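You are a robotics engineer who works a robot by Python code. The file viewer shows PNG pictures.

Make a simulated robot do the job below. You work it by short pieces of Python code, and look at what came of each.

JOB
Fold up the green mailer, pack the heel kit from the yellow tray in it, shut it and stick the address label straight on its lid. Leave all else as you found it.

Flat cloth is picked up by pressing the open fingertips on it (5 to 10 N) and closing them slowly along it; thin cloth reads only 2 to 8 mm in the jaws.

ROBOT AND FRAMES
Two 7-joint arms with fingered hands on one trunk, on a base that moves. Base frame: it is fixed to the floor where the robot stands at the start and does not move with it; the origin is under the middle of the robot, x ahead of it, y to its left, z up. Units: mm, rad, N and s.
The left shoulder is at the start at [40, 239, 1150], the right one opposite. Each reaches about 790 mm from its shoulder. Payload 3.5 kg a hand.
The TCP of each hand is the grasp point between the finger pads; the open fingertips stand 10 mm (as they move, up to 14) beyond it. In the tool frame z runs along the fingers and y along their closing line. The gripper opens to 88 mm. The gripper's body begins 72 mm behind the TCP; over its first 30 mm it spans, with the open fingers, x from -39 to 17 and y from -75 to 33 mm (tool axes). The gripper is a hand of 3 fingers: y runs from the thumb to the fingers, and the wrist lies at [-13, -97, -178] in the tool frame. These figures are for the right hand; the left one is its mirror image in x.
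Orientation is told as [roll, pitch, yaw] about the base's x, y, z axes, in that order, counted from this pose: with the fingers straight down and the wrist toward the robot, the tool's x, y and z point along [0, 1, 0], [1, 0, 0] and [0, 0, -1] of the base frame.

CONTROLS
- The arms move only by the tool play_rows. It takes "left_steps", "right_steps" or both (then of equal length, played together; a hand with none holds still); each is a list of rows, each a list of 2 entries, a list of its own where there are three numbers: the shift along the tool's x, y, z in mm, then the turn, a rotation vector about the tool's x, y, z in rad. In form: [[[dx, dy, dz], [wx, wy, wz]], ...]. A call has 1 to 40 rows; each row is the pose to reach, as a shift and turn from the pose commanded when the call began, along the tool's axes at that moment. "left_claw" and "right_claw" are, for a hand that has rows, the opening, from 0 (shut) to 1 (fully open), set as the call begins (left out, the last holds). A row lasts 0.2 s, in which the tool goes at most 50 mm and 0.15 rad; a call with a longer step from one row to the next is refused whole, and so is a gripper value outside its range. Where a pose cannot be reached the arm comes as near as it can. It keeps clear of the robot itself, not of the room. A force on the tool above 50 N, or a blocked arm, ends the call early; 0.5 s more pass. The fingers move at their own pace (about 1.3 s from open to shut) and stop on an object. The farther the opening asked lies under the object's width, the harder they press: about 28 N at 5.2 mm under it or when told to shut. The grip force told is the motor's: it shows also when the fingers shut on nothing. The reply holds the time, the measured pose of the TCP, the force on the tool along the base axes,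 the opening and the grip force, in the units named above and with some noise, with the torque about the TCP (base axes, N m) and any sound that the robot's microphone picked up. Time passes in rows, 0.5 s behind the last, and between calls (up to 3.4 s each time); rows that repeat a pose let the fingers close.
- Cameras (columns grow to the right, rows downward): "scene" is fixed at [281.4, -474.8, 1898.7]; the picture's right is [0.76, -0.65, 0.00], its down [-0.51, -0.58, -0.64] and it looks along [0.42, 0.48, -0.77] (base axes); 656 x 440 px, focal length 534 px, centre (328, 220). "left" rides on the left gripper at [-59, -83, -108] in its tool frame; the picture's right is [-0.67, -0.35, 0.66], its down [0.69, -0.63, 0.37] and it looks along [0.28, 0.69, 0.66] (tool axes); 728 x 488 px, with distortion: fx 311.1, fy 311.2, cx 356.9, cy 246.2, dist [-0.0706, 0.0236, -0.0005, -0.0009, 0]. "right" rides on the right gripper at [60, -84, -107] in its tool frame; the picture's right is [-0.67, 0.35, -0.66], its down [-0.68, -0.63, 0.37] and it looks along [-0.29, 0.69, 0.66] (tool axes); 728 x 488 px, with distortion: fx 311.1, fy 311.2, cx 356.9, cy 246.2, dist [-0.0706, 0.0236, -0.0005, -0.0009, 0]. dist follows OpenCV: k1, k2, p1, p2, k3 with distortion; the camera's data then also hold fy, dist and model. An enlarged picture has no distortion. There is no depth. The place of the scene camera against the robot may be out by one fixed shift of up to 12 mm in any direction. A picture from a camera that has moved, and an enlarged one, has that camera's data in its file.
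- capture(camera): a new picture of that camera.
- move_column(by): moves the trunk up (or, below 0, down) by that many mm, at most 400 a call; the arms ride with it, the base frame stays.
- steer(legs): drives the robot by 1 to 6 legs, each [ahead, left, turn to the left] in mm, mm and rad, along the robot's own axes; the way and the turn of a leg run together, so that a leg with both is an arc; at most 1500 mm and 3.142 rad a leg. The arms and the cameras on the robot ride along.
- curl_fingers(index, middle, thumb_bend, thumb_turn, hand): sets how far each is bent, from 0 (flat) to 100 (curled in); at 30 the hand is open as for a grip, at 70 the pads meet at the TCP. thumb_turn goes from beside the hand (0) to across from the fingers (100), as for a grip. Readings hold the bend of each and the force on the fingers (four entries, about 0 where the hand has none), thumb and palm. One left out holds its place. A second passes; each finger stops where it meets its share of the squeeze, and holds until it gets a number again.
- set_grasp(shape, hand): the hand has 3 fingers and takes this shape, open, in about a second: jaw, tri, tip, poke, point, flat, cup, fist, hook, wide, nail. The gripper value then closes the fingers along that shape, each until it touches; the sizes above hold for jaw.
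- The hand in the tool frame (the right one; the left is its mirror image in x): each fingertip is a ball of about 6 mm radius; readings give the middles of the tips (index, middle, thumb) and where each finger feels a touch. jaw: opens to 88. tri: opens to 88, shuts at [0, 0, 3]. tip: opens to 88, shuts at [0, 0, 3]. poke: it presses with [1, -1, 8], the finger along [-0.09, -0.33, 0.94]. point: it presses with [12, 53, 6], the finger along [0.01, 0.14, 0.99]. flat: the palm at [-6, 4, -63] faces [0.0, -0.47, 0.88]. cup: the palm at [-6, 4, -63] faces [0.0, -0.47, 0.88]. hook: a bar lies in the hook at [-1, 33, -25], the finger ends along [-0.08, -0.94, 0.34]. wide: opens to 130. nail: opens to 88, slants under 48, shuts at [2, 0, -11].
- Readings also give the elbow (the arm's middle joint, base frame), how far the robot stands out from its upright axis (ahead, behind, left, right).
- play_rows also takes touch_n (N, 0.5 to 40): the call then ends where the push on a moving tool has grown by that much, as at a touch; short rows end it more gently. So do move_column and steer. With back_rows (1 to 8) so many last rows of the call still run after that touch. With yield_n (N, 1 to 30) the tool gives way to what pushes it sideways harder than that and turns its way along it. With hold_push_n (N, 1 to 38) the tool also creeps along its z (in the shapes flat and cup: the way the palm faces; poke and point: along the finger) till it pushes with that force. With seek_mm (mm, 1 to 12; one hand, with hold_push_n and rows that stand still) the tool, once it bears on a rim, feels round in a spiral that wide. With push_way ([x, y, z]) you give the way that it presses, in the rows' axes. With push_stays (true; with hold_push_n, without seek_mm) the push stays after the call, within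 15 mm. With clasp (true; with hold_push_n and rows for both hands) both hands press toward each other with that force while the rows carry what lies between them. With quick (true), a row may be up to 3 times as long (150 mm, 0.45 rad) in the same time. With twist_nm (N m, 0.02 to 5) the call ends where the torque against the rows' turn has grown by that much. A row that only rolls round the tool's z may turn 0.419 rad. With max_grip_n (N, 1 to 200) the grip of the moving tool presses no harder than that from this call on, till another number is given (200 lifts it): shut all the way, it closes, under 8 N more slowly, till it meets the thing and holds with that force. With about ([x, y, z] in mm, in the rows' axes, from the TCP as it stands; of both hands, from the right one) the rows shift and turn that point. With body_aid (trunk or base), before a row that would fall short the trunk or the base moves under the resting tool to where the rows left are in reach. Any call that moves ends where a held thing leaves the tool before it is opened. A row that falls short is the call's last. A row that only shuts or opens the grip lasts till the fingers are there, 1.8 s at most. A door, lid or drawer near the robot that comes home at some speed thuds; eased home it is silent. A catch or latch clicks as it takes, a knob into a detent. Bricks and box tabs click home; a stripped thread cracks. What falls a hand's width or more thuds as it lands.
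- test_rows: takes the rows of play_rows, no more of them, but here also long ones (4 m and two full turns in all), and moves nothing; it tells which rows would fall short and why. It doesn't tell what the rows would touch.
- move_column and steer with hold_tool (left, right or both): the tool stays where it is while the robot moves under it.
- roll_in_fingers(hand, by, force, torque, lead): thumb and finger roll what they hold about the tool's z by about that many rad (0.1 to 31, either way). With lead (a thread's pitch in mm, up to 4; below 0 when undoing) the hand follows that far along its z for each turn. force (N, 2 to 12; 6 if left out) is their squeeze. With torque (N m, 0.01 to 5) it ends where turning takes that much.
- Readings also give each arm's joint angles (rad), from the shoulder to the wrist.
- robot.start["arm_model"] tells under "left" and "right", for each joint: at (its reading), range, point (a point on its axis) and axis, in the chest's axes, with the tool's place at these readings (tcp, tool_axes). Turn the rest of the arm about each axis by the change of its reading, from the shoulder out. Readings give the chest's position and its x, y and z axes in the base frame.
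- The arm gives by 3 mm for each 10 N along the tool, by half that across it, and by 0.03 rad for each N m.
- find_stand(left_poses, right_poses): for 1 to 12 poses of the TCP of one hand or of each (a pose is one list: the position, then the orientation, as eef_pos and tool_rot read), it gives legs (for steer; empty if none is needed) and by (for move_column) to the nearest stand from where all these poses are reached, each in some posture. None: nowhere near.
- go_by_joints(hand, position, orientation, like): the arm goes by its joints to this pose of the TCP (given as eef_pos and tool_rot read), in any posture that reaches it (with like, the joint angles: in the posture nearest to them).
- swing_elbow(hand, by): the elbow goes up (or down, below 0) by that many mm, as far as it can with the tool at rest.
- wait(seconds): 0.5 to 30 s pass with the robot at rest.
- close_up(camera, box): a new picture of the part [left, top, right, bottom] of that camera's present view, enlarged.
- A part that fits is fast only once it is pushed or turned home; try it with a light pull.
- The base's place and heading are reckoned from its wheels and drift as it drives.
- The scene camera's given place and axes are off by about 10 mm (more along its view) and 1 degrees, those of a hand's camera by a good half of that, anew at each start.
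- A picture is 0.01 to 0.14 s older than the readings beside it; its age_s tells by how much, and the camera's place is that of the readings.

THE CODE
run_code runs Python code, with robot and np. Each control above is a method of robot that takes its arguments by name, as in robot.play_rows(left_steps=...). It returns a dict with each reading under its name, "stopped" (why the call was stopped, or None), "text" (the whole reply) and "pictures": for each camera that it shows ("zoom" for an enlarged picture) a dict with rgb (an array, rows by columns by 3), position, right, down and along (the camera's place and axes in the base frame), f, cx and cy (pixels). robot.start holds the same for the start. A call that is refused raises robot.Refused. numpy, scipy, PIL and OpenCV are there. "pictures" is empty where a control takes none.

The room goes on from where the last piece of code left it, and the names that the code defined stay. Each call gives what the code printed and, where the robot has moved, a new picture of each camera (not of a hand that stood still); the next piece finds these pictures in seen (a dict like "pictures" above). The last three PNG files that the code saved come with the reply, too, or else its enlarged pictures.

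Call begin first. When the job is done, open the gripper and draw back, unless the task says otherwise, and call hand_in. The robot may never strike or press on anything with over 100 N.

Request:
begin()

```text
The code runs in /workdir/runs/start0.
clock: 0.0
left_eef_pos: [311.9, 465.1, 949.5]
left_tool_rot: [0.0, 0.001, 0.001]
left_force: [-1.1, -0.3, 0.4]
left_ft_torque: [-0.02, -0.05, 0.03]
left_opening: 87.5
left_grip_force: 0.0
left_shape: jaw
left_bend: [30.0, 30.0, 30.0, 97.0]
left_finger forces: [0.0, 0.1, 0.0, 0.1, 0.1, 0.1]
left_fingertips: [[-5.2, 48.8, 2.9], [8.9, 49.3, 2.8], [-0.7, -49.2, 1.3]]
left_joint angles: [-0.717, 1.18, 0.84, 2.286, 1.632, -1.25, 0.616]
left_elbow: [-68.8, 516.6, 1099.2]
right_eef_pos: [510.2, -342.3, 1023.2]
right_tool_rot: [0.0, 0.002, -0.001]
right_force: [0.2, 0.2, -0.5]
right_ft_torque: [0.02, 0.0, 0.02]
right_opening: 87.8
right_grip_force: 0.1
right_shape: jaw
right_bend: [30.0, 30.0, 30.0, 97.0]
right_finger forces: [0.0, 0.1, 0.0, 0.1, 0.0, 0.1]
right_fingertips: [[5.4, 48.5, 2.3], [-9.1, 50.3, 2.6], [-0.2, -50.4, 2.0]]
right_joint angles: [1.408, 1.667, -1.213, 2.021, -2.154, 1.162, -2.611]
right_elbow: [172.2, -512.2, 1224.9]
trunk travel left (down, up): [-225.0, 230.0]
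robot x, y, heading: [-4.9, 1.7, 0.003]
stands out: [574.0, 230.0, 578.0, 586.0]
chest position: [13.6, -0.7, 1147.8]
chest axes: [[0.99, 0.0, -0.1413], [0.0, 1.0, -0.0003], [0.1413, 0.0003, 0.99]]
at 0 s; pictures: scene, right, left
```

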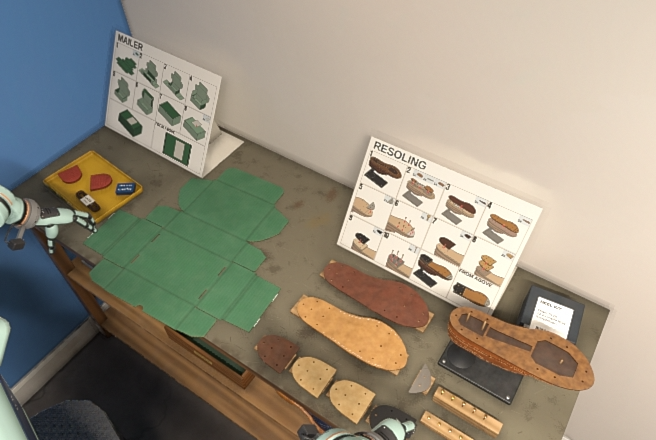

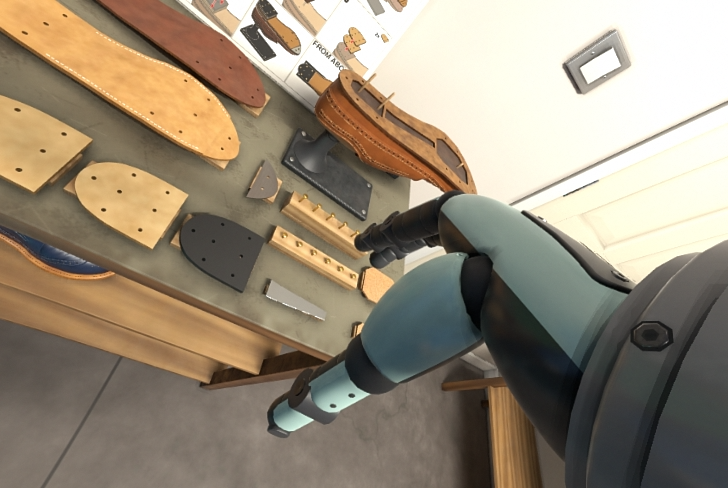

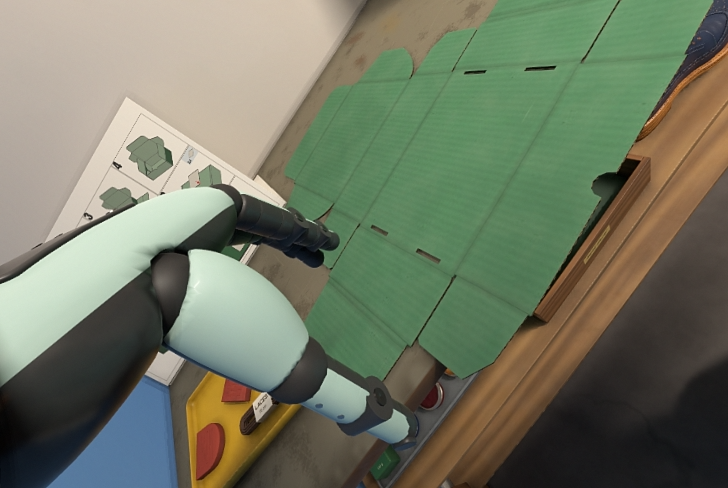

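```python
import numpy as np, cv2, json
from PIL import Image
print(robot.start.keys())
print(json.dumps(robot.start['arm_model'], default=lambda o: o.tolist()))
def save(p,name):
    Image.fromarray(p['rgb']).save(name)
r=robot.close_up(camera='scene', box=[100,25,230,180]); save(r['pictures']['zoom'],'z1.png'); print(r['pictures']['zoom']['rgb'].shape, r['text'])
r=robot.close_up(camera='scene', box=[35,140,155,235]); save(r['pictures']['zoom'],'z2.png')
r=robot.close_up(camera='scene', box=[500,275,610,355]); save(r['pictures']['zoom'],'z3.png')
for k,p in robot.start['pictures'].items():
    print(k,{a:b for a,b in p.items() if a!='rgb'})
```

```text
dict_keys(['stopped', 'text', 'clock', 'left_eef_pos', 'left_tool_rot', 'left_force', 'left_ft_torque', 'left_opening', 'left_grip_force', 'left_shape', 'left_bend', 'left_finger forces', 'left_fingertips', 'left_joint angles', 'left_elbow', 'right_eef_pos', 'right_tool_rot', 'right_force', 'right_ft_torque', 'right_opening', 'right_grip_force', 'right_shape', 'right_bend', 'right_finger forces', 'right_fingertips', 'right_joint angles', 'right_elbow', 'trunk travel left (down, up)', 'robot x, y, heading', 'stands out', 'chest position', 'chest axes', 'pictures', 'arm_model'])
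{"left": {"at": [-0.71803, 1.18072, 0.83968, 2.2869, 1.63118, -1.24878, 0.61593], "range": [[-1.15192, 2.96706], [-0.40143, 2.56563], [-2.56563, 2.56563], [0.03491, 2.51327], [-2.86234, 2.86234], [-2.86234, 2.86234], [-3.00197, 3.00197]], "point": [[38.0, 172.7, 1.0], [24.9, 238.6, 5.7], [-12.9, 318.0, -15.1], [-75.7, 516.3, -59.8], [17.7, 522.7, -39.1], [200.2, 477.3, 10.1], [239.2, 477.3, -28.7]], "axis": [[0.0005, -0.9553, -0.2958], [0.7541, 0.1946, -0.6273], [0.4185, -0.8785, 0.2305], [0.2234, -0.1465, -0.9637], [-0.9388, 0.2336, -0.2531], [-0.7079, -0.7063, -0.0025], [-0.7093, 0.0002, 0.705]], "slides": [false, false, false, false, false, false, false], "tcp": [321.4, 464.6, -152.1], "tool_axes": [[0.0007, 1.0, 0.0004], [0.9898, -0.0007, 0.1422], [0.1422, 0.0003, -0.9898]]}, "right": {"at": [1.40761, 1.66714, -1.21353, 2.02161, -2.15409, 1.16326, -2.61136], "range": [[-1.15192, 2.96706], [-0.40143, 2.56563], [-2.56563, 2.56563], [0.03491, 2.51327], [-2.86234, 2.86234], [-2.86234, 2.86234], [-3.00197, 3.00197]], "point": [[38.0, -173.3, 0.9], [57.7, -235.8, 16.9], [75.7, -321.2, 40.2], [145.4, -513.6, 98.4], [234.0, -477.8, 107.5], [385.4, -355.9, 108.9], [424.4, -355.9, 70.1]], "axis": [[-0.0004, -0.9554, 0.2953], [-0.1609, -0.2913, -0.943], [0.1992, -0.9454, 0.2581], [-0.1872, 0.2218, 0.957], [0.779, 0.627, 0.0071], [0.0464, 0.7476, -0.6626], [0.7091, 0.0001, -0.7052]], "slides": [false, false, false, false, false, false, false], "tcp": [506.5, -343.1, -53.4], "tool_axes": [[0.0007, 1.0, 0.0009], [0.9899, -0.0008, 0.1419], [0.1419, 0.0008, -0.9899]]}}
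(440, 656, 3) 2.84 times; it has an f, cx and cy of its own
scene {'position': array([ 281.4, -474.8, 1898.7]), 'right': array([ 0.7564, -0.6541,  0.    ]), 'down': array([-0.5051, -0.5841, -0.6353]), 'along': array([ 0.4156,  0.4806, -0.7722]), 'f': 534.2, 'cx': 328.0, 'cy': 220.0, 'age_s': 0.034}
right {'position': array([ 426.8, -282. , 1128.4]), 'right': array([ 0.3484, -0.6711,  0.6545]), 'down': array([-0.6313, -0.684 , -0.3654]), 'along': array([ 0.6929, -0.2858, -0.662 ]), 'f': 311.1, 'cx': 356.9, 'cy': 246.2, 'fy': 311.2, 'dist': array([-0.0706,  0.0236, -0.0005, -0.0009,  0.    ]), 'model': 'radial', 'age_s': 0.048}
left {'position': array([ 229.7,  406.3, 1057.3]), 'right': array([-0.3491, -0.67  , -0.6551]), 'down': array([-0.6297,  0.6855, -0.3653]), 'along': array([ 0.6939,  0.2851, -0.6613]), 'f': 311.1, 'cx': 356.9, 'cy': 246.2, 'fy': 311.2, 'dist': array([-0.0706,  0.0236, -0.0005, -0.0009,  0.    ]), 'model': 'radial', 'age_s': 0.029}
at 0 s; pictures: z1.png, z2.png, z3.png
```

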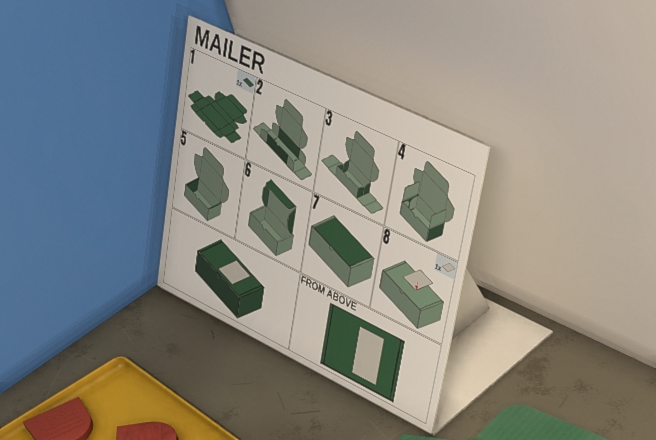

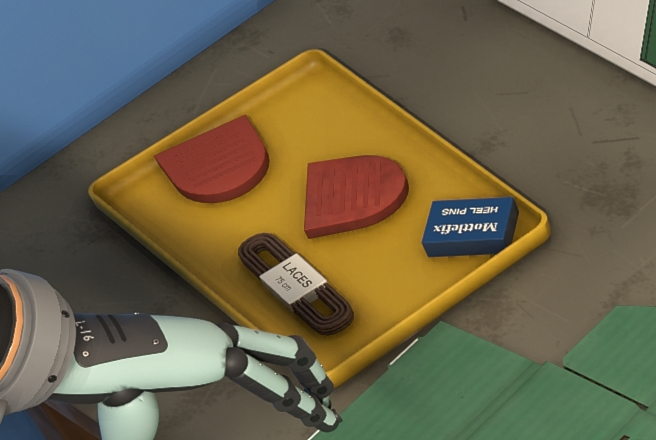

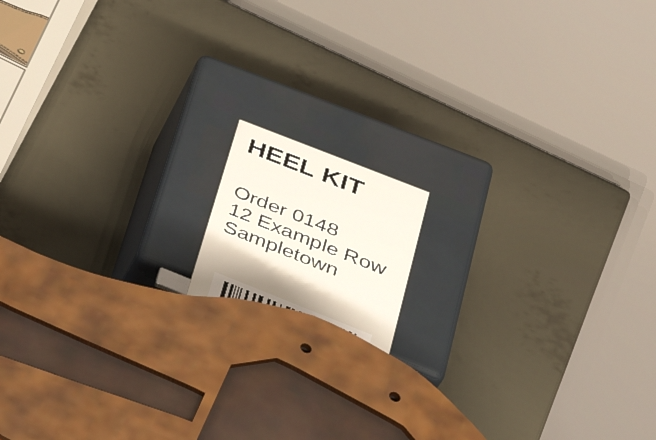

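```python
def zoom(cam,box,name,up=1):
    r=robot.close_up(camera=cam, box=box); p=r['pictures']['zoom']
    im=Image.fromarray(p['rgb'])
    if up!=1: im=im.resize((int(im.width*up),int(im.height*up)),Image.LANCZOS)
    im.save(name); return p
zoom('scene',[105,42,175,112],'z1.png',2)
zoom('scene',[150,58,225,142],'z2.png',2)
zoom('scene',[75,160,305,345],'z3.png',2)
```

```text
at 0 s; pictures: z1.png, z2.png, z3.png
```

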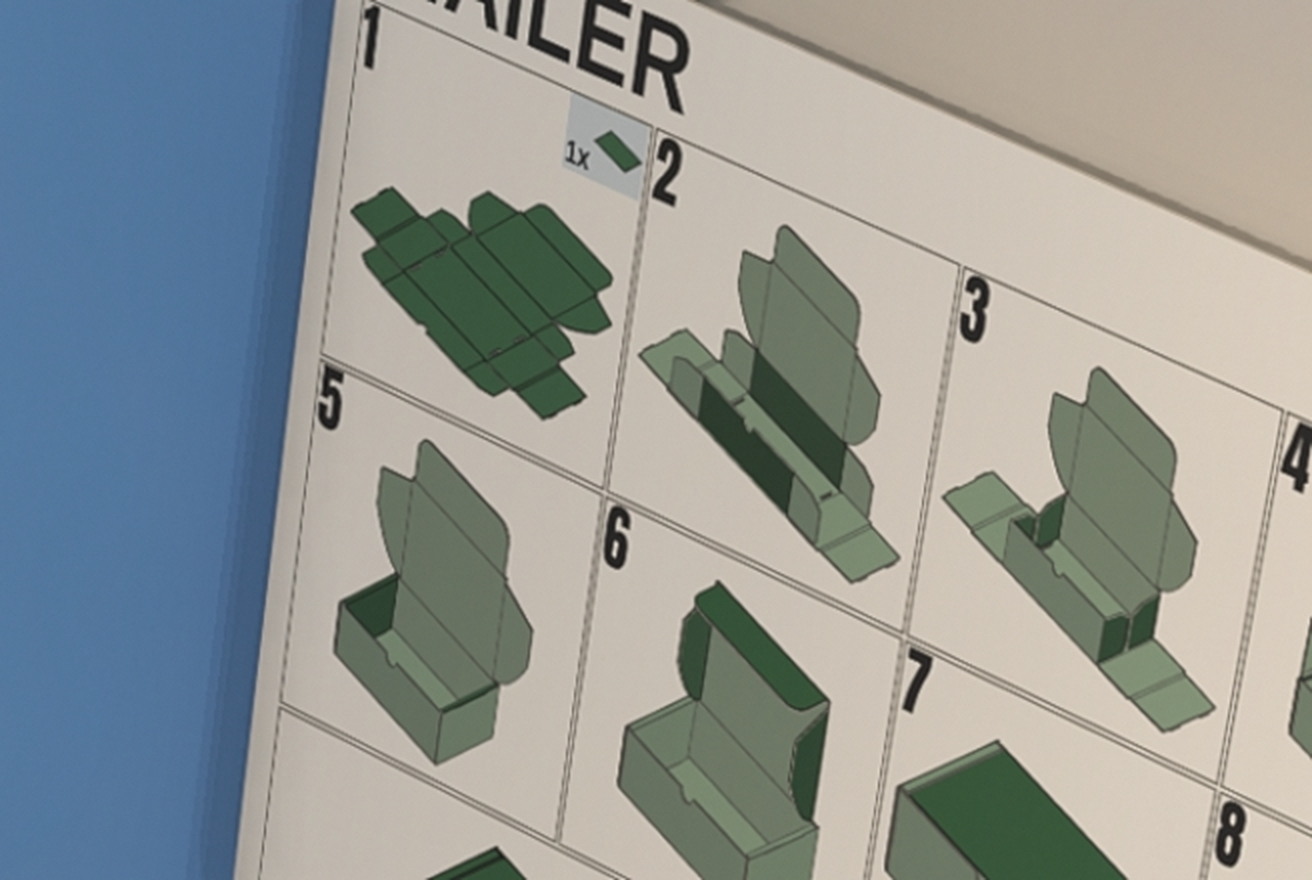

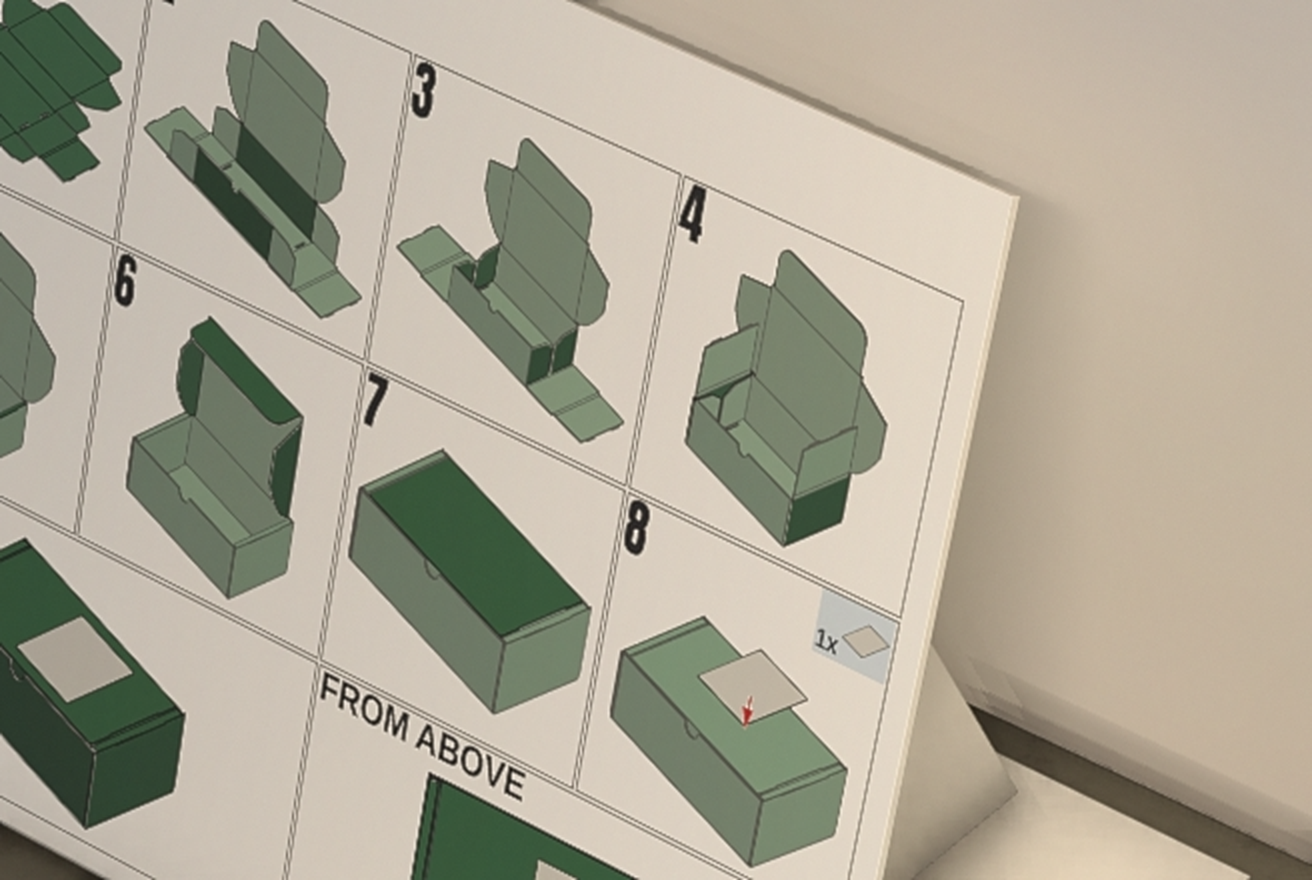

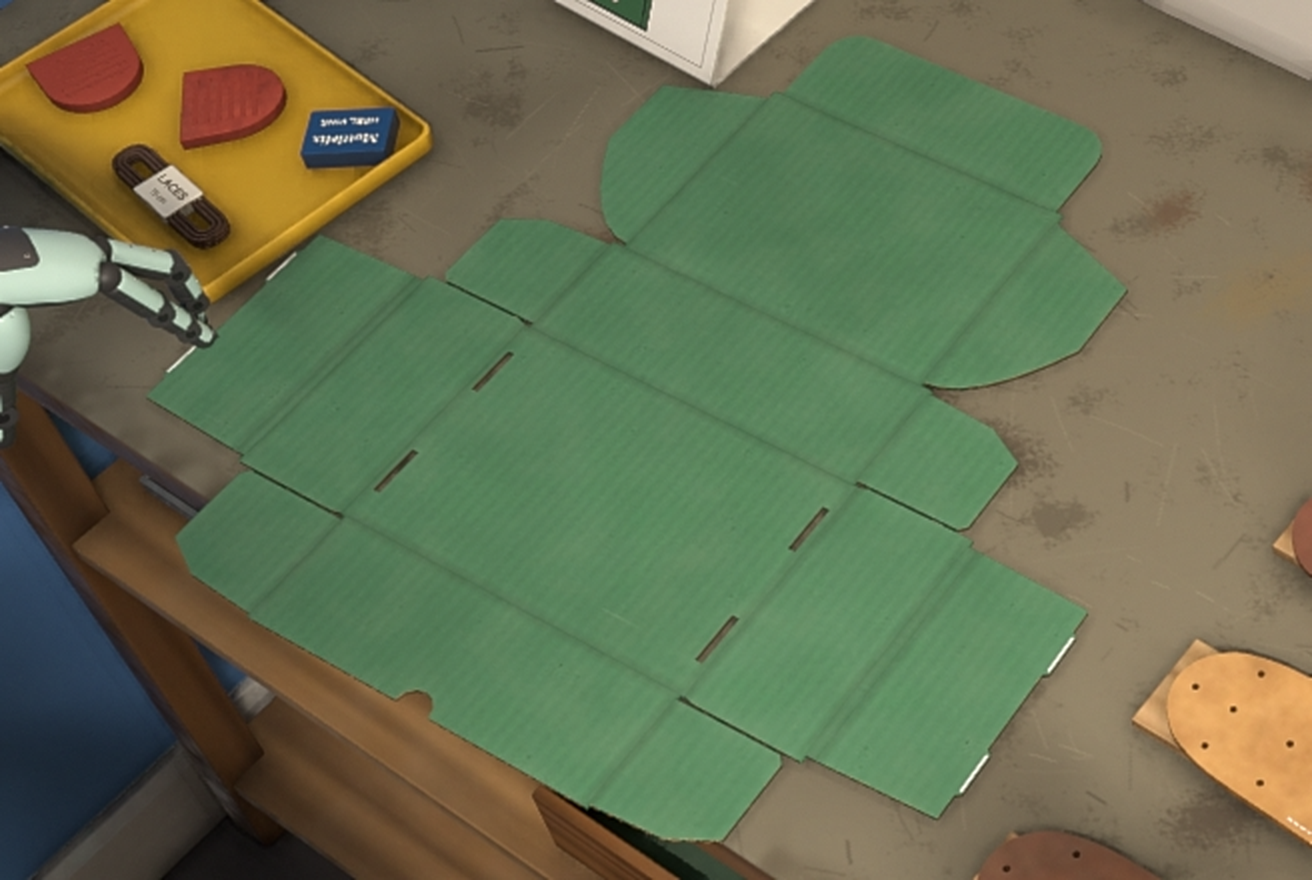

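```python
from scipy.spatial.transform import Rotation as Rot
np.set_printoptions(precision=1,suppress=True,linewidth=160)
def ray(p,u,v):
    fx=p['f']; fy=p.get('fy',fx)
    if p.get('dist') is not None and np.any(np.array(p['dist'])!=0):
        K=np.array([[fx,0,p['cx']],[0,fy,p['cy']],[0,0,1.]])
        x,y=cv2.undistortPoints(np.array([[[u,v]]],float),K,np.array(p['dist'],float))[0,0]
    else:
        x=(u-p['cx'])/fx; y=(v-p['cy'])/fy
    d=x*np.array(p['right'])+y*np.array(p['down'])+np.array(p['along'])
    return np.array(p['position'],float), d/np.linalg.norm(d)
def onz(p,u,v,z):
    o,d=ray(p,u,v); return o+d*(z-o[2])/d[2]
def onplane(p,u,v,p0,n):
    o,d=ray(p,u,v); n=np.array(n,float); return o+d*((np.array(p0)-o)@n)/(d@n)
def tri(obs):
    A=np.zeros((3,3)); b=np.zeros(3); rs=[]
    for p,u,v in obs:
        o,d=ray(p,u,v); M=np.eye(3)-np.outer(d,d); A+=M; b+=M@o; rs.append((o,M))
    X=np.linalg.solve(A,b)
    return X,[round(float(np.linalg.norm(M@(X-o))),1) for o,M in rs]
def proj(p,X):
    X=np.atleast_2d(np.array(X,float))-np.array(p['position'])
    z=X@np.array(p['along']); x=X@np.array(p['right'])/z; y=X@np.array(p['down'])/z
    if p.get('dist') is not None:
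        k1,k2,p1,p2,k3=p['dist']; r2=x*x+y*y; f=1+k1*r2+k2*r2*r2+k3*r2**3
        x,y=x*f+2*p1*x*y+p2*(r2+2*x*x), y*f+p1*(r2+2*y*y)+2*p2*x*y
    uv=np.stack([x*p['f']+p['cx'],y*p.get('fy',p['f'])+p['cy']],1)
    uv[z<=0]=-1e4
    return uv
def ortho(p,z,xr,yr,s=2.0,name=None,grid=50):
    # top view: up = +x, left = +y
    H=int((xr[1]-xr[0])*s); W=int((yr[1]-yr[0])*s)
    vv,uu=np.mgrid[0:H,0:W]
    X=np.stack([xr[1]-vv/s,yr[1]-uu/s,np.full(vv.shape,z)],-1).reshape(-1,3)
    uv=proj(p,X).reshape(H,W,2).astype(np.float32)
    im=cv2.remap(p['rgb'],uv[...,0],uv[...,1],cv2.INTER_CUBIC).copy()
    if grid:
        ov=im.copy()
        for x in range(int(np.ceil(xr[0]/grid))*grid,int(xr[1])+1,grid):
            v=int((xr[1]-x)*s); cv2.line(ov,(0,v),(W,v),(255,255,255),1); cv2.putText(im,str(x),(2,v-2),0,0.45,(255,255,0),1);cv2.putText(ov,str(x),(2,v-2),0,0.45,(255,255,0),1)
        for y in range(int(np.ceil(yr[0]/grid))*grid,int(yr[1])+1,grid):
            u=int((yr[1]-y)*s); cv2.line(ov,(u,0),(u,H),(255,255,255),1); cv2.putText(im,str(y),(u+2,12),0,0.45,(255,255,0),1);cv2.putText(ov,str(y),(u+2,12),0,0.45,(255,255,0),1)
        im=cv2.addWeighted(im,0.7,ov,0.3,0)
    if name: Image.fromarray(im).save(name)
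    return im
pz=zoom('scene',[75,160,305,345],'z3.png',2)
pl=robot.start['pictures']['left']
for (a,b),(c,d) in [((492,371),(380,230)),((396,471),(428,256)),((808,529),(475,72)),((717,639),(540,68)),((341,516),(455,276)),((682,699),(581,62)),((417,690),(593,182))]:
    print(tri([(pz,a/2-.25,b/2-.25),(pl,c,d)]))
```

```text
(array([502.6, 480.5, 780.9]), [6.9, 6.9])
(array([429.8, 456.1, 773.8]), [4.3, 4.3])
(array([572.2, 265.4, 791.1]), [2.9, 2.9])
(array([498.4, 237.7, 790.7]), [0.8, 0.8])
(array([392.6, 448.7, 771. ]), [2.3, 2.3])
(array([466.1, 219.8, 789.2]), [0.1, 0.1])
(array([367.1, 311. , 787.6]), [1.7, 1.7])
at 0 s; pictures: z3.png
```

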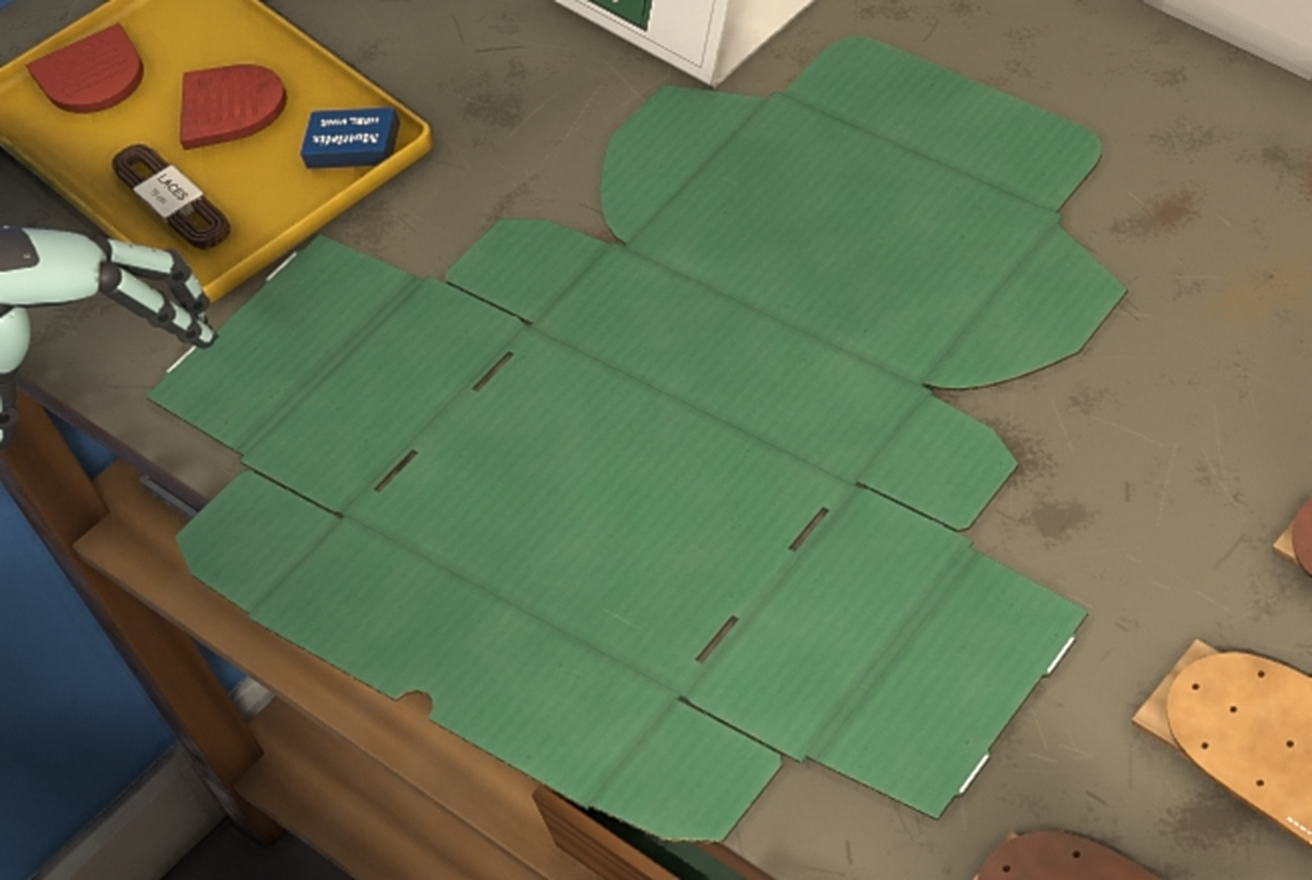

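```python
ps=robot.start['pictures']['scene']
ortho(ps,788,(280,1000),(-600,900),s=1.0,name='o1.png',grid=100)
ortho(pz,788,(280,880),(0,700),s=1.8,name='o2.png')
ortho(pl,788,(280,880),(0,700),s=1.8,name='o3.png');
```

```text
at 0 s; pictures: o1.png, o2.png, o3.png
```

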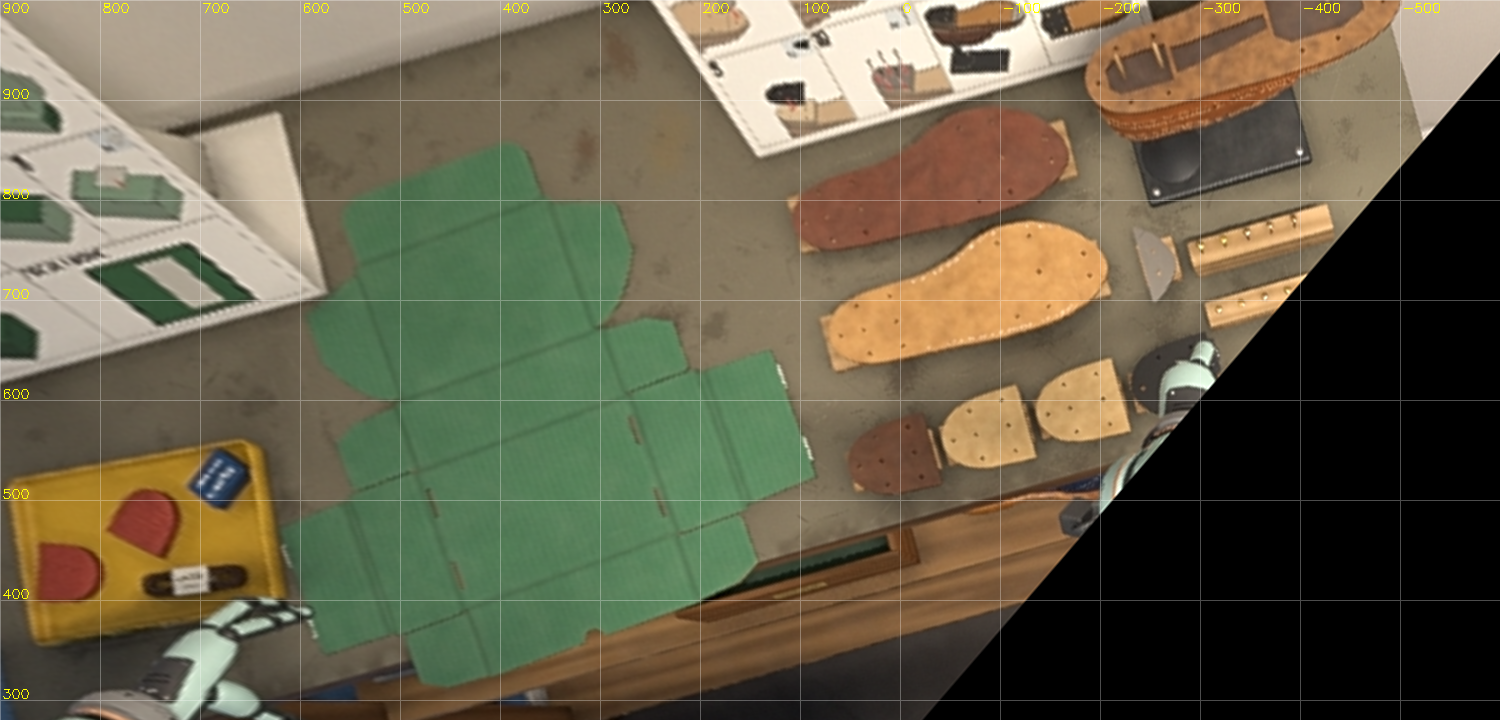

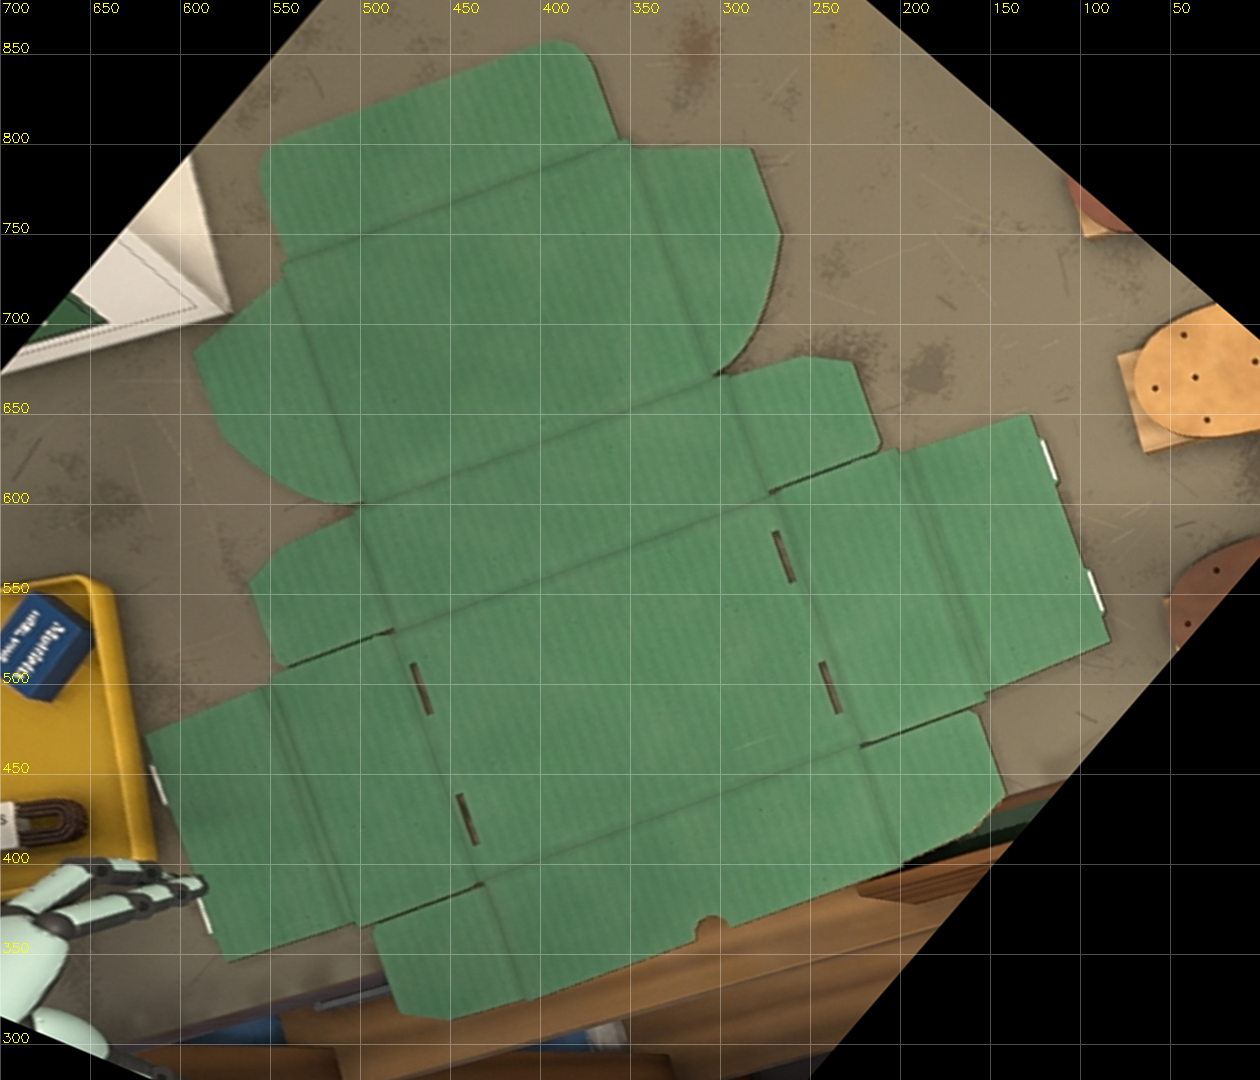

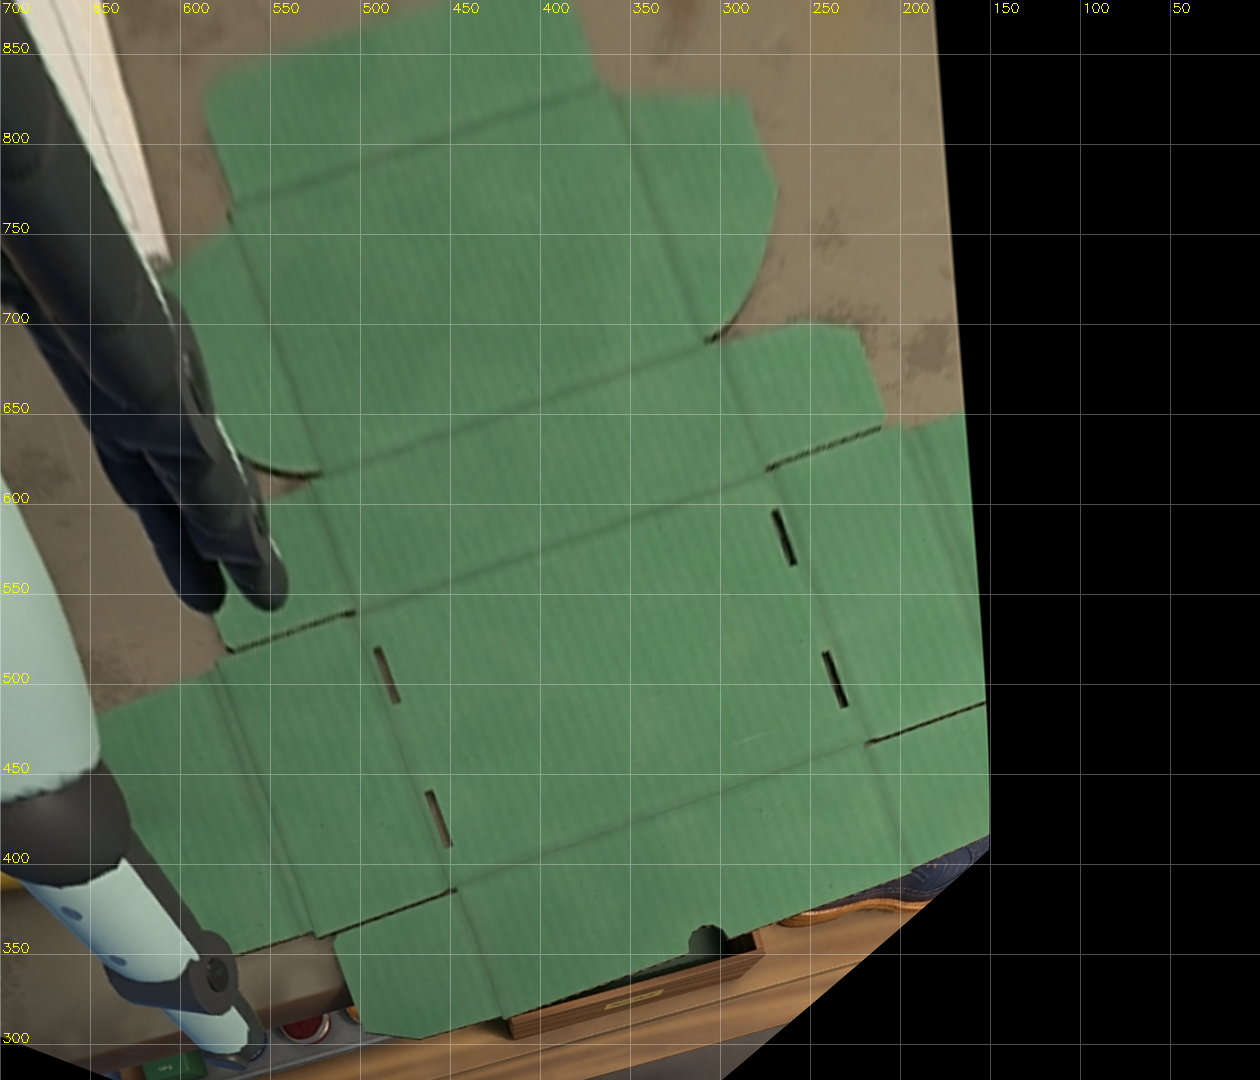

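```python
R0=np.array([[0,1,0],[1,0,0],[0,0,-1.]]).T
def Rx(a): return Rot.from_rotvec([a,0,0]).as_matrix()
def Ry(a): return Rot.from_rotvec([0,a,0]).as_matrix()
def Rz(a): return Rot.from_rotvec([0,0,a]).as_matrix()
def rpy2R(r): return Rot.from_euler('xyz',r).as_matrix()@R0
def R2rpy(R): return Rot.from_matrix(R@R0.T).as_euler('xyz')
D=np.pi/180
S=dict(robot.start)
def upd(r):
    for k,v in r.items():
        if k not in('pictures',): S[k]=v
    return r
def pose(h): return np.array(S[h+'_eef_pos'],float), rpy2R(S[h+'_tool_rot'])
def interp(p0,Ra,p1,Rb,step=40,rstep=0.12,nmin=1):
    rv=Rot.from_matrix(Ra.T@Rb).as_rotvec()
    n=max(nmin,int(np.ceil(max(np.linalg.norm(p1-p0)/step,np.linalg.norm(rv)/rstep))))
    return [(p0+(p1-p0)*i/n, Ra@Rot.from_rotvec(rv*i/n).as_matrix()) for i in range(1,n+1)]
def torows(h,ps,base=None):
    p0,Ra=base if base is not None else pose(h)
    return [[(Ra.T@(p-p0)).tolist(),Rot.from_matrix(Ra.T@R).as_rotvec().tolist()] for p,R in ps]
def path(h,wps,step=40,rstep=0.12):
    p,R=pose(h); out=[]
    for q,Q in wps:
        q=p if q is None else np.array(q,float); Q=R if Q is None else Q
        out+=interp(p,R,q,Q,step,rstep); p,R=q,Q
    return out
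def brief(r,hs=('left','right')):
    s=f"t={r.get('clock')} stopped={r.get('stopped')}"
    for h in hs:
        if h+'_eef_pos' in r:
            s+=f"\n {h}: p={np.array(r[h+'_eef_pos'])} rpy={np.array(r[h+'_tool_rot'])/D} F={np.array(r[h+'_force'])} open={r[h+'_opening']} grip={r[h+'_grip_force']} ff={r[h+'_finger forces']}"
    ex=[l for l in r['text'].split('\n') if not any(l.startswith(k) for k in ('left_','right_','clock','trunk travel','robot x','stands out','chest '))]
    if ex: s+='\n  >> '+' | '.join(ex)
    print(s)
def go(left=None,right=None,step=40,rstep=0.12,quiet=False,**kw):
    P={}
    if left is not None: P['left']=path('left',left,step,rstep)
    if right is not None: P['right']=path('right',right,step,rstep)
    n=max(len(v) for v in P.values())
    for h in P: P[h]+= [P[h][-1]]*(n-len(P[h]))
    i=0
    while i<n:
        a={h+'_steps':torows(h,P[h][i:i+40]) for h in P}
        r=upd(robot.play_rows(**a,**kw)); i+=40
        if r['stopped']: break
    if not quiet or r['stopped']: brief(r,list(P))
    return r
def test(left=None,right=None):
    a={}
    if left is not None: a['left_steps']=torows('left',left)
    if right is not None: a['right_steps']=torows('right',right)
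    r=robot.test_rows(**a); print(r['text']); return r
def cap(c,name=None,up=1):
    p=robot.capture(camera=c)['pictures'][c]
    if name:
        im=Image.fromarray(p['rgb'])
        if up!=1: im=im.resize((int(im.width*up),int(im.height*up)),Image.LANCZOS)
        im.save(name)
    return p
test(left=[(np.array([300,430,1080.]),rpy2R([0,55*D,0]))])
test(left=[(np.array([330,430,1080.]),rpy2R([0,0,-80*D]))])
test(right=[(np.array([400,-250,1080.]),rpy2R([0,35*D,70*D]))])
test(right=[(np.array([400,-250,1080.]),rpy2R([0,0,70*D]))])
```

```text
left hand would fall short: row 1 (row 1: joint 5 at its end (1 is at the shoulder); short by 4.0 mm and 0.017 rad; another posture of the arm reaches the last pose; with body_aid the robot looks for a place from which the rows are in reach)
left fingertips at the last pose, as now bent (base frame): [[326.0, 425.0, 1041.0], [325.0, 439.0, 1039.0], [270.0, 430.0, 1122.0]]
left hand would fall short: row 1 (row 1: joint 5 at its end (1 is at the shoulder); short by 10.0 mm and 0.105 rad; another posture of the arm reaches the last pose; with body_aid the robot looks for a place from which the rows are in reach)
left fingertips at the last pose, as now bent (base frame): [[333.0, 381.0, 1080.0], [347.0, 382.0, 1079.0], [320.0, 479.0, 1081.0]]
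right hand would fall short: row 1 (row 1: joint 7 at its end (1 is at the shoulder); short by 113.0 mm and 0.995 rad; another posture of the arm reaches the last pose; with body_aid the robot looks for a place from which the rows are in reach)
right fingertips at the last pose, as now bent (base frame): [[407.0, -212.0, 1050.0], [420.0, -217.0, 1049.0], [384.0, -290.0, 1108.0]]
right hand would fall short: row 1 (row 1: joint 7 at its end (1 is at the shoulder); short by 107.0 mm and 0.855 rad; another posture of the arm reaches the last pose; with body_aid the robot looks for a place from which the rows are in reach)
right fingertips at the last pose, as now bent (base frame): [[410.0, -203.0, 1078.0], [424.0, -207.0, 1077.0], [381.0, -298.0, 1079.0]]
at 0 s; pictures: scene
```

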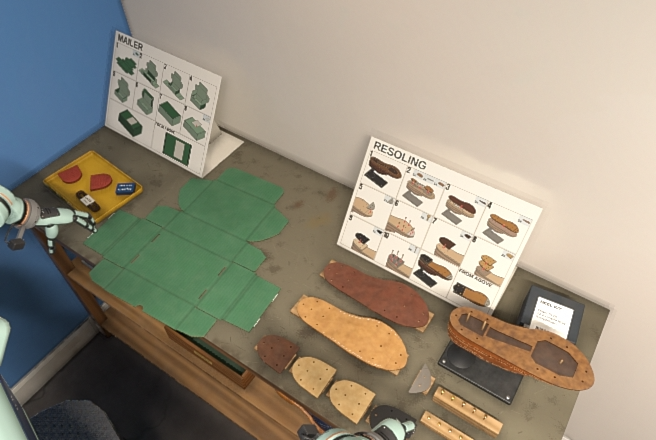

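```python
from scipy.optimize import least_squares
AM=robot.start['arm_model']
def chest():
    return np.array(S['chest position'],float), np.array(S['chest axes'],float).T
def rod(a,t):
    a=a/np.linalg.norm(a); K=np.array([[0,-a[2],a[1]],[a[2],0,-a[0]],[-a[1],a[0],0]]); return np.eye(3)+np.sin(t)*K+(1-np.cos(t))*K@K
AMn={h:{k:np.array(v,float) for k,v in AM[h].items()} for h in AM}
def fk(h,q,ch=None,full=False):
    m=AMn[h]; c,C=ch if ch is not None else chest()
    R=C.copy(); t=c.copy(); pts=[]; axs=[]
    for i in range(7):
        pts.append(R@m['point'][i]+t); axs.append(R@m['axis'][i])
        Q=rod(m['axis'][i],q[i]-m['at'][i]); t=t+R@(m['point'][i]-Q@m['point'][i]); R=R@Q
    p=R@m['tcp']+t; T=R@m['tool_axes'].T
    return (p,T,np.array(pts),np.array(axs)) if full else (p,T)
def ik(h,p,R,q0,ch=None,iters=60,center=0.0):
    m=AMn[h]; lo,hi=m['range'][:,0]+0.03,m['range'][:,1]-0.03; q=np.clip(np.array(q0,float),lo,hi)
    mid=(lo+hi)/2
    for it in range(iters):
        pp,T,pts,axs=fk(h,q,ch,True)
        e=np.r_[(p-pp)/300,Rot.from_matrix(R@T.T).as_rotvec()]
        J=np.vstack([np.cross(axs,pp-pts).T/300,axs.T])
        free=np.ones(7,bool)
        for k in range(2):
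            Jf=J*free; Ji=Jf.T@np.linalg.inv(Jf@Jf.T+1e-3*np.eye(6))
            dq=Ji@e
            if center and it<iters-10:
                g=-((q-mid)/(hi-lo)*2)**5*center*free
                dq+=(np.eye(7)-Ji@Jf)@g
            bad=((q<=lo+1e-6)&(dq<0))|((q>=hi-1e-6)&(dq>0))
            if not bad.any(): break
            free&=~bad
        n=np.abs(dq).max()
        if n>0.4: dq*=0.4/n
        q=np.clip(q+dq,lo,hi)
        if not center and np.linalg.norm(e)<1e-4: break
    pp,T=fk(h,q,ch)
    return q,np.linalg.norm(p-pp),Rot.from_matrix(R@T.T).magnitude()
def margin(h,q):
    m=AMn[h]; return np.min(np.minimum(q-m['range'][:,0],m['range'][:,1]-q))
def allik(h,p,R,ch=None,n=30,seed=0):
    m=AMn[h]; rng=np.random.default_rng(seed); out=[]
    for i in range(n):
        q0=m['range'][:,0]+rng.random(7)*(m['range'][:,1]-m['range'][:,0])
        q,ep,er=ik(h,np.array(p,float),R,q0,ch,center=0.3)
        if ep<2 and er<0.02 and all(np.abs(q-o).max()>0.4 for o in out): out.append(q)
    return sorted(out,key=lambda q:-margin(h,q))
for h in('left','right'):
    print(h,fk(h,S[h+'_joint angles'])[0], fk(h,np.zeros(7),(np.zeros(3),np.eye(3)),True))
    p,R=pose(h)
    for q in allik(h,p,R): print(np.round(q,2).tolist(),round(margin(h,q),2),fk(h,q,full=True)[2][3])
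```

```text
left [310.4 464.2 951.8] (array([   9.6,  227.6, -786.3]), array([[ 0. ,  0.8, -0.6],
       [ 1. ,  0. ,  0. ],
       [ 0. , -0.6, -0.8]]), array([[  38. ,  172.7,    1. ],
       [  38. ,  240.1,    1. ],
       [  38.1,  240.1,  -89.3],
       [  67.3,  240.2, -300.1],
       [  38.6,  240.2, -391.6],
       [  38.9,  240.3, -585.9],
       [  38.9,  240.3, -641. ]]), array([[ 0. , -1. , -0.3],
       [ 1. ,  0. ,  0. ],
       [-0. , -0. ,  1. ],
       [ 0. , -1. , -0. ],
       [-0. , -0. ,  1. ],
       [-0. , -0.9,  0.5],
       [-0. , -0. ,  1. ]]))
[-0.32, 0.88, 0.8, 2.3, -2.53, 1.79, 2.7] 0.22 [-34.3 483.  984.9]
[-0.32, 0.88, 0.8, 2.3, 1.72, -1.8, 0.67] 0.22 [-33.8 482.6 984.1]
[1.99, 0.44, 2.16, 2.32, -0.48, -1.94, -1.76] 0.19 [ 362.9  263.  1248.1]
[1.98, 0.43, 2.16, 2.32, 1.4, 1.95, 0.12] 0.19 [ 364.   261.7 1244.5]
[0.97, 2.37, -1.48, 2.34, 1.46, -0.27, 0.57] 0.17 [  -6.6  481.8 1310. ]
[0.58, 2.41, -1.2, 2.33, -2.12, 0.06, -2.21] 0.15 [  26.6  463.6 1343.7]
[0.33, 2.47, -1.05, 2.33, 1.84, 0.11, 0.17] 0.1 [  54.3  446.8 1363.4]
[-1.12, 1.39, 0.99, 2.27, -2.05, 0.86, -2.97] 0.03 [ -61.3  520.9 1189.5]
right [ 507.9 -343.7 1024. ] (array([   9.5, -227.9, -786.6]), array([[-0. ,  0.8, -0.6],
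       [ 1. ,  0. ,  0. ],
       [ 0. , -0.6, -0.8]]), array([[  38. , -173.3,    0.9],
       [  38.1, -240.8,    0.8],
       [  38.2, -240.7,  -89.5],
       [  67.4, -240.7, -300.2],
       [  38.6, -240.7, -391.8],
       [  38.9, -240.7, -586.2],
       [  39. , -240.7, -641.2]]), array([[-0. , -1. ,  0.3],
       [-1. ,  0. , -0. ],
       [ 0. ,  0. , -1. ],
       [ 0. , -1. , -0. ],
       [ 0. ,  0. , -1. ],
       [ 0. , -0.9, -0.5],
       [ 0. ,  0. , -1. ]]))
[0.73, 1.3, -0.24, 1.98, 1.64, -1.73, 1.2] 0.54 [ 194.1 -509.5 1098.9]
[1.63, 1.67, -1.47, 2.01, 1.61, -1.1, 1.16] 0.5 [ 174.4 -509.1 1240.4]
[1.58, 1.67, -1.42, 2.01, -2.13, 1.11, -2.58] 0.42 [ 174.5 -510.1 1236.8]
[-0.64, 2.32, 0.62, 1.87, 1.75, -0.72, 1.05] 0.24 [ 169.6 -461.7 1309.1]
[-0.57, 2.36, 0.53, 1.88, -1.71, 0.66, -2.45] 0.21 [ 170.8 -453.5 1319.1]
[2.03, -0.22, 1.95, 2.01, -0.51, -1.74, -0.89] 0.18 [ 331.5  -79.6 1202. ]
[1.87, -0.26, 1.75, 2.01, 1.55, 1.93, 1.18] 0.14 [ 335.2  -81.8 1158.6]
at 0 s; pictures: none, as the robot has not moved
```

```python
r=go(left=[([312,440,1060],None),([300,400,1080],rpy2R([0,45*D,-25*D]))], right=[([420,-340,1080],None),([350,-330,1080],rpy2R([0,30*D,0]))])
print(S['left_joint angles'],S['right_joint angles'])
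```

```text
t=3.3 stopped=None
 left: p=[ 297.8  400.2 1082.2] rpy=[  0.1  45.  -24.8] F=[0.  0.5 0.4] open=87.6 grip=0.1 ff=[0.0, 0.0, 0.0, 0.0, 0.1, 0.0]
 right: p=[ 348.5 -329.2 1079.8] rpy=[-0.1 29.9 -0.2] F=[0.4 0.3 0.2] open=87.9 grip=0.0 ff=[0.0, 0.0, 0.1, 0.1, 0.1, 0.0]
  >> left joints allow a turn about the tool's z of: [0.175, -1.745] | right joints allow a turn about the tool's z of: [2.618, 0.0]
[-0.853, 1.946, 1.211, 1.981, 2.723, -2.162, 0.88] [1.517, 1.833, -1.065, 2.183, -1.85, 1.876, -2.986]
at 3 s; pictures: scene, right, left
```

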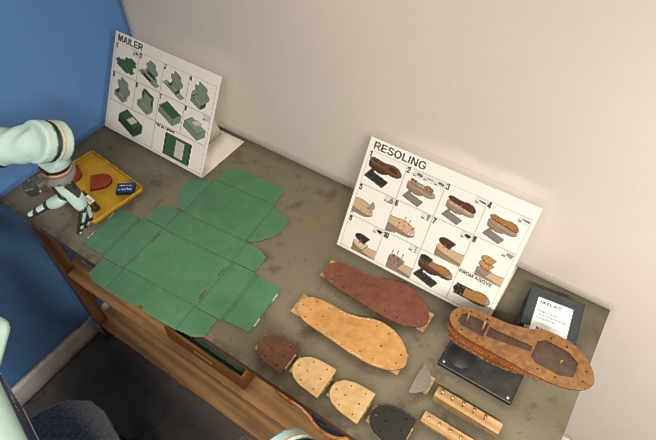

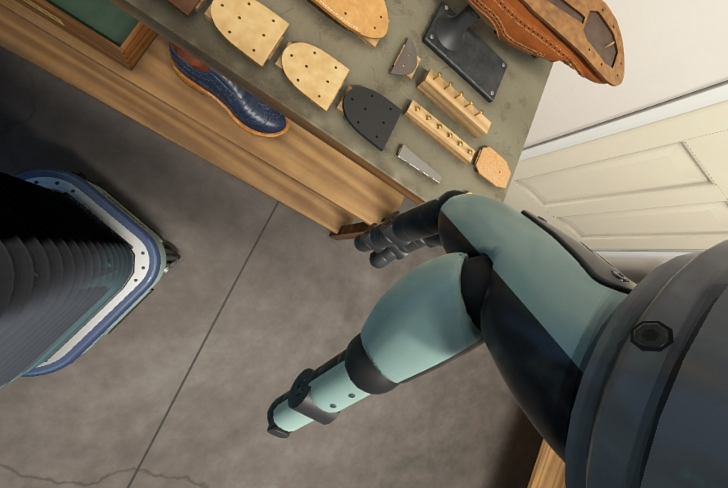

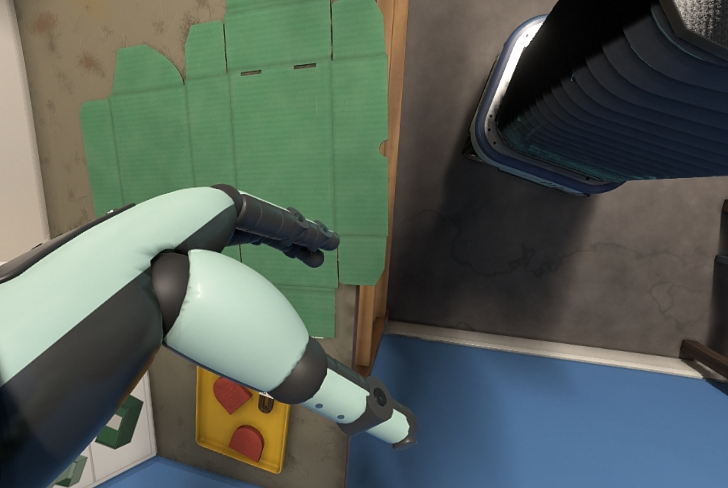

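```python
pl2=seen['left']; pr2=seen['right']
for nm,uv,z in [('wall1',(390,322),0),('wall2',(680,358),0),('chair',(685,350),0),('chair2',(720,240),400),('basecorner',(470,150),60),('edge1',(381,5),816),('edge2',(358,300),816),('edge3',(346,480),816),('shelf',(405,5),600),('shelf',(388,300),600),('cornerback',(157,458),816),('back',(50,235),816),('back',(15,20),816)]:
    print(nm,onz(pl2,*uv,z))
for nm,uv,z in [('edge',(130,5),816),('edge',(420,195),816),('rightend',(505,195),816),('rightend',(552,62),816),('base',(178,255),60),('stool',(545,440),450),('door',(620,250),0)]:
    print(nm,onz(pr2,*uv,z))
for (a,b),(c,d) in [((250,73),(475,72)),((305,66),(540,68)),((381,148),(593,182))]:
    print(tri([(pl2,a,b),(pl,c,d)]))
ortho(pl2,816,(280,880),(0,700),s=1.8,name='o2.png')
ortho(pl,816,(280,880),(0,700),s=1.8,name='o3.png');
```

```text
wall1 [234.5 913.6   0. ]
wall2 [-800.7  620.     0. ]
chair [-799.   585.4    0. ]
chair2 [-370.4  239.6  400. ]
basecorner [195.  178.7  60. ]
edge1 [414.1 157.2 816. ]
edge2 [324.  515.8 816. ]
edge3 [241.6 825.3 816. ]
shelf [438.1  49.4 600. ]
shelf [282.7 585.4 600. ]
cornerback [594.4 996.6 816. ]
back [892.4 628.9 816. ]
back [984.7 295.3 816. ]
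edge [455.2 -14.2 816. ]
edge [ 576.5 -418.   816. ]
rightend [ 711.6 -543.3  816. ]
rightend [1014.5 -454.7  816. ]
base [ 210.2 -183.3   60. ]
stool [  548.6 -1593.    450. ]
door [ 2067.9 -2167.2    -0. ]
(array([577.3, 267. , 790.8]), [1.2, 1.2])
(array([498. , 239.6, 792.6]), [0.9, 0.9])
(array([364.4, 311.8, 790. ]), [0.5, 0.5])
at 3 s; pictures: o2.png, o3.png
```

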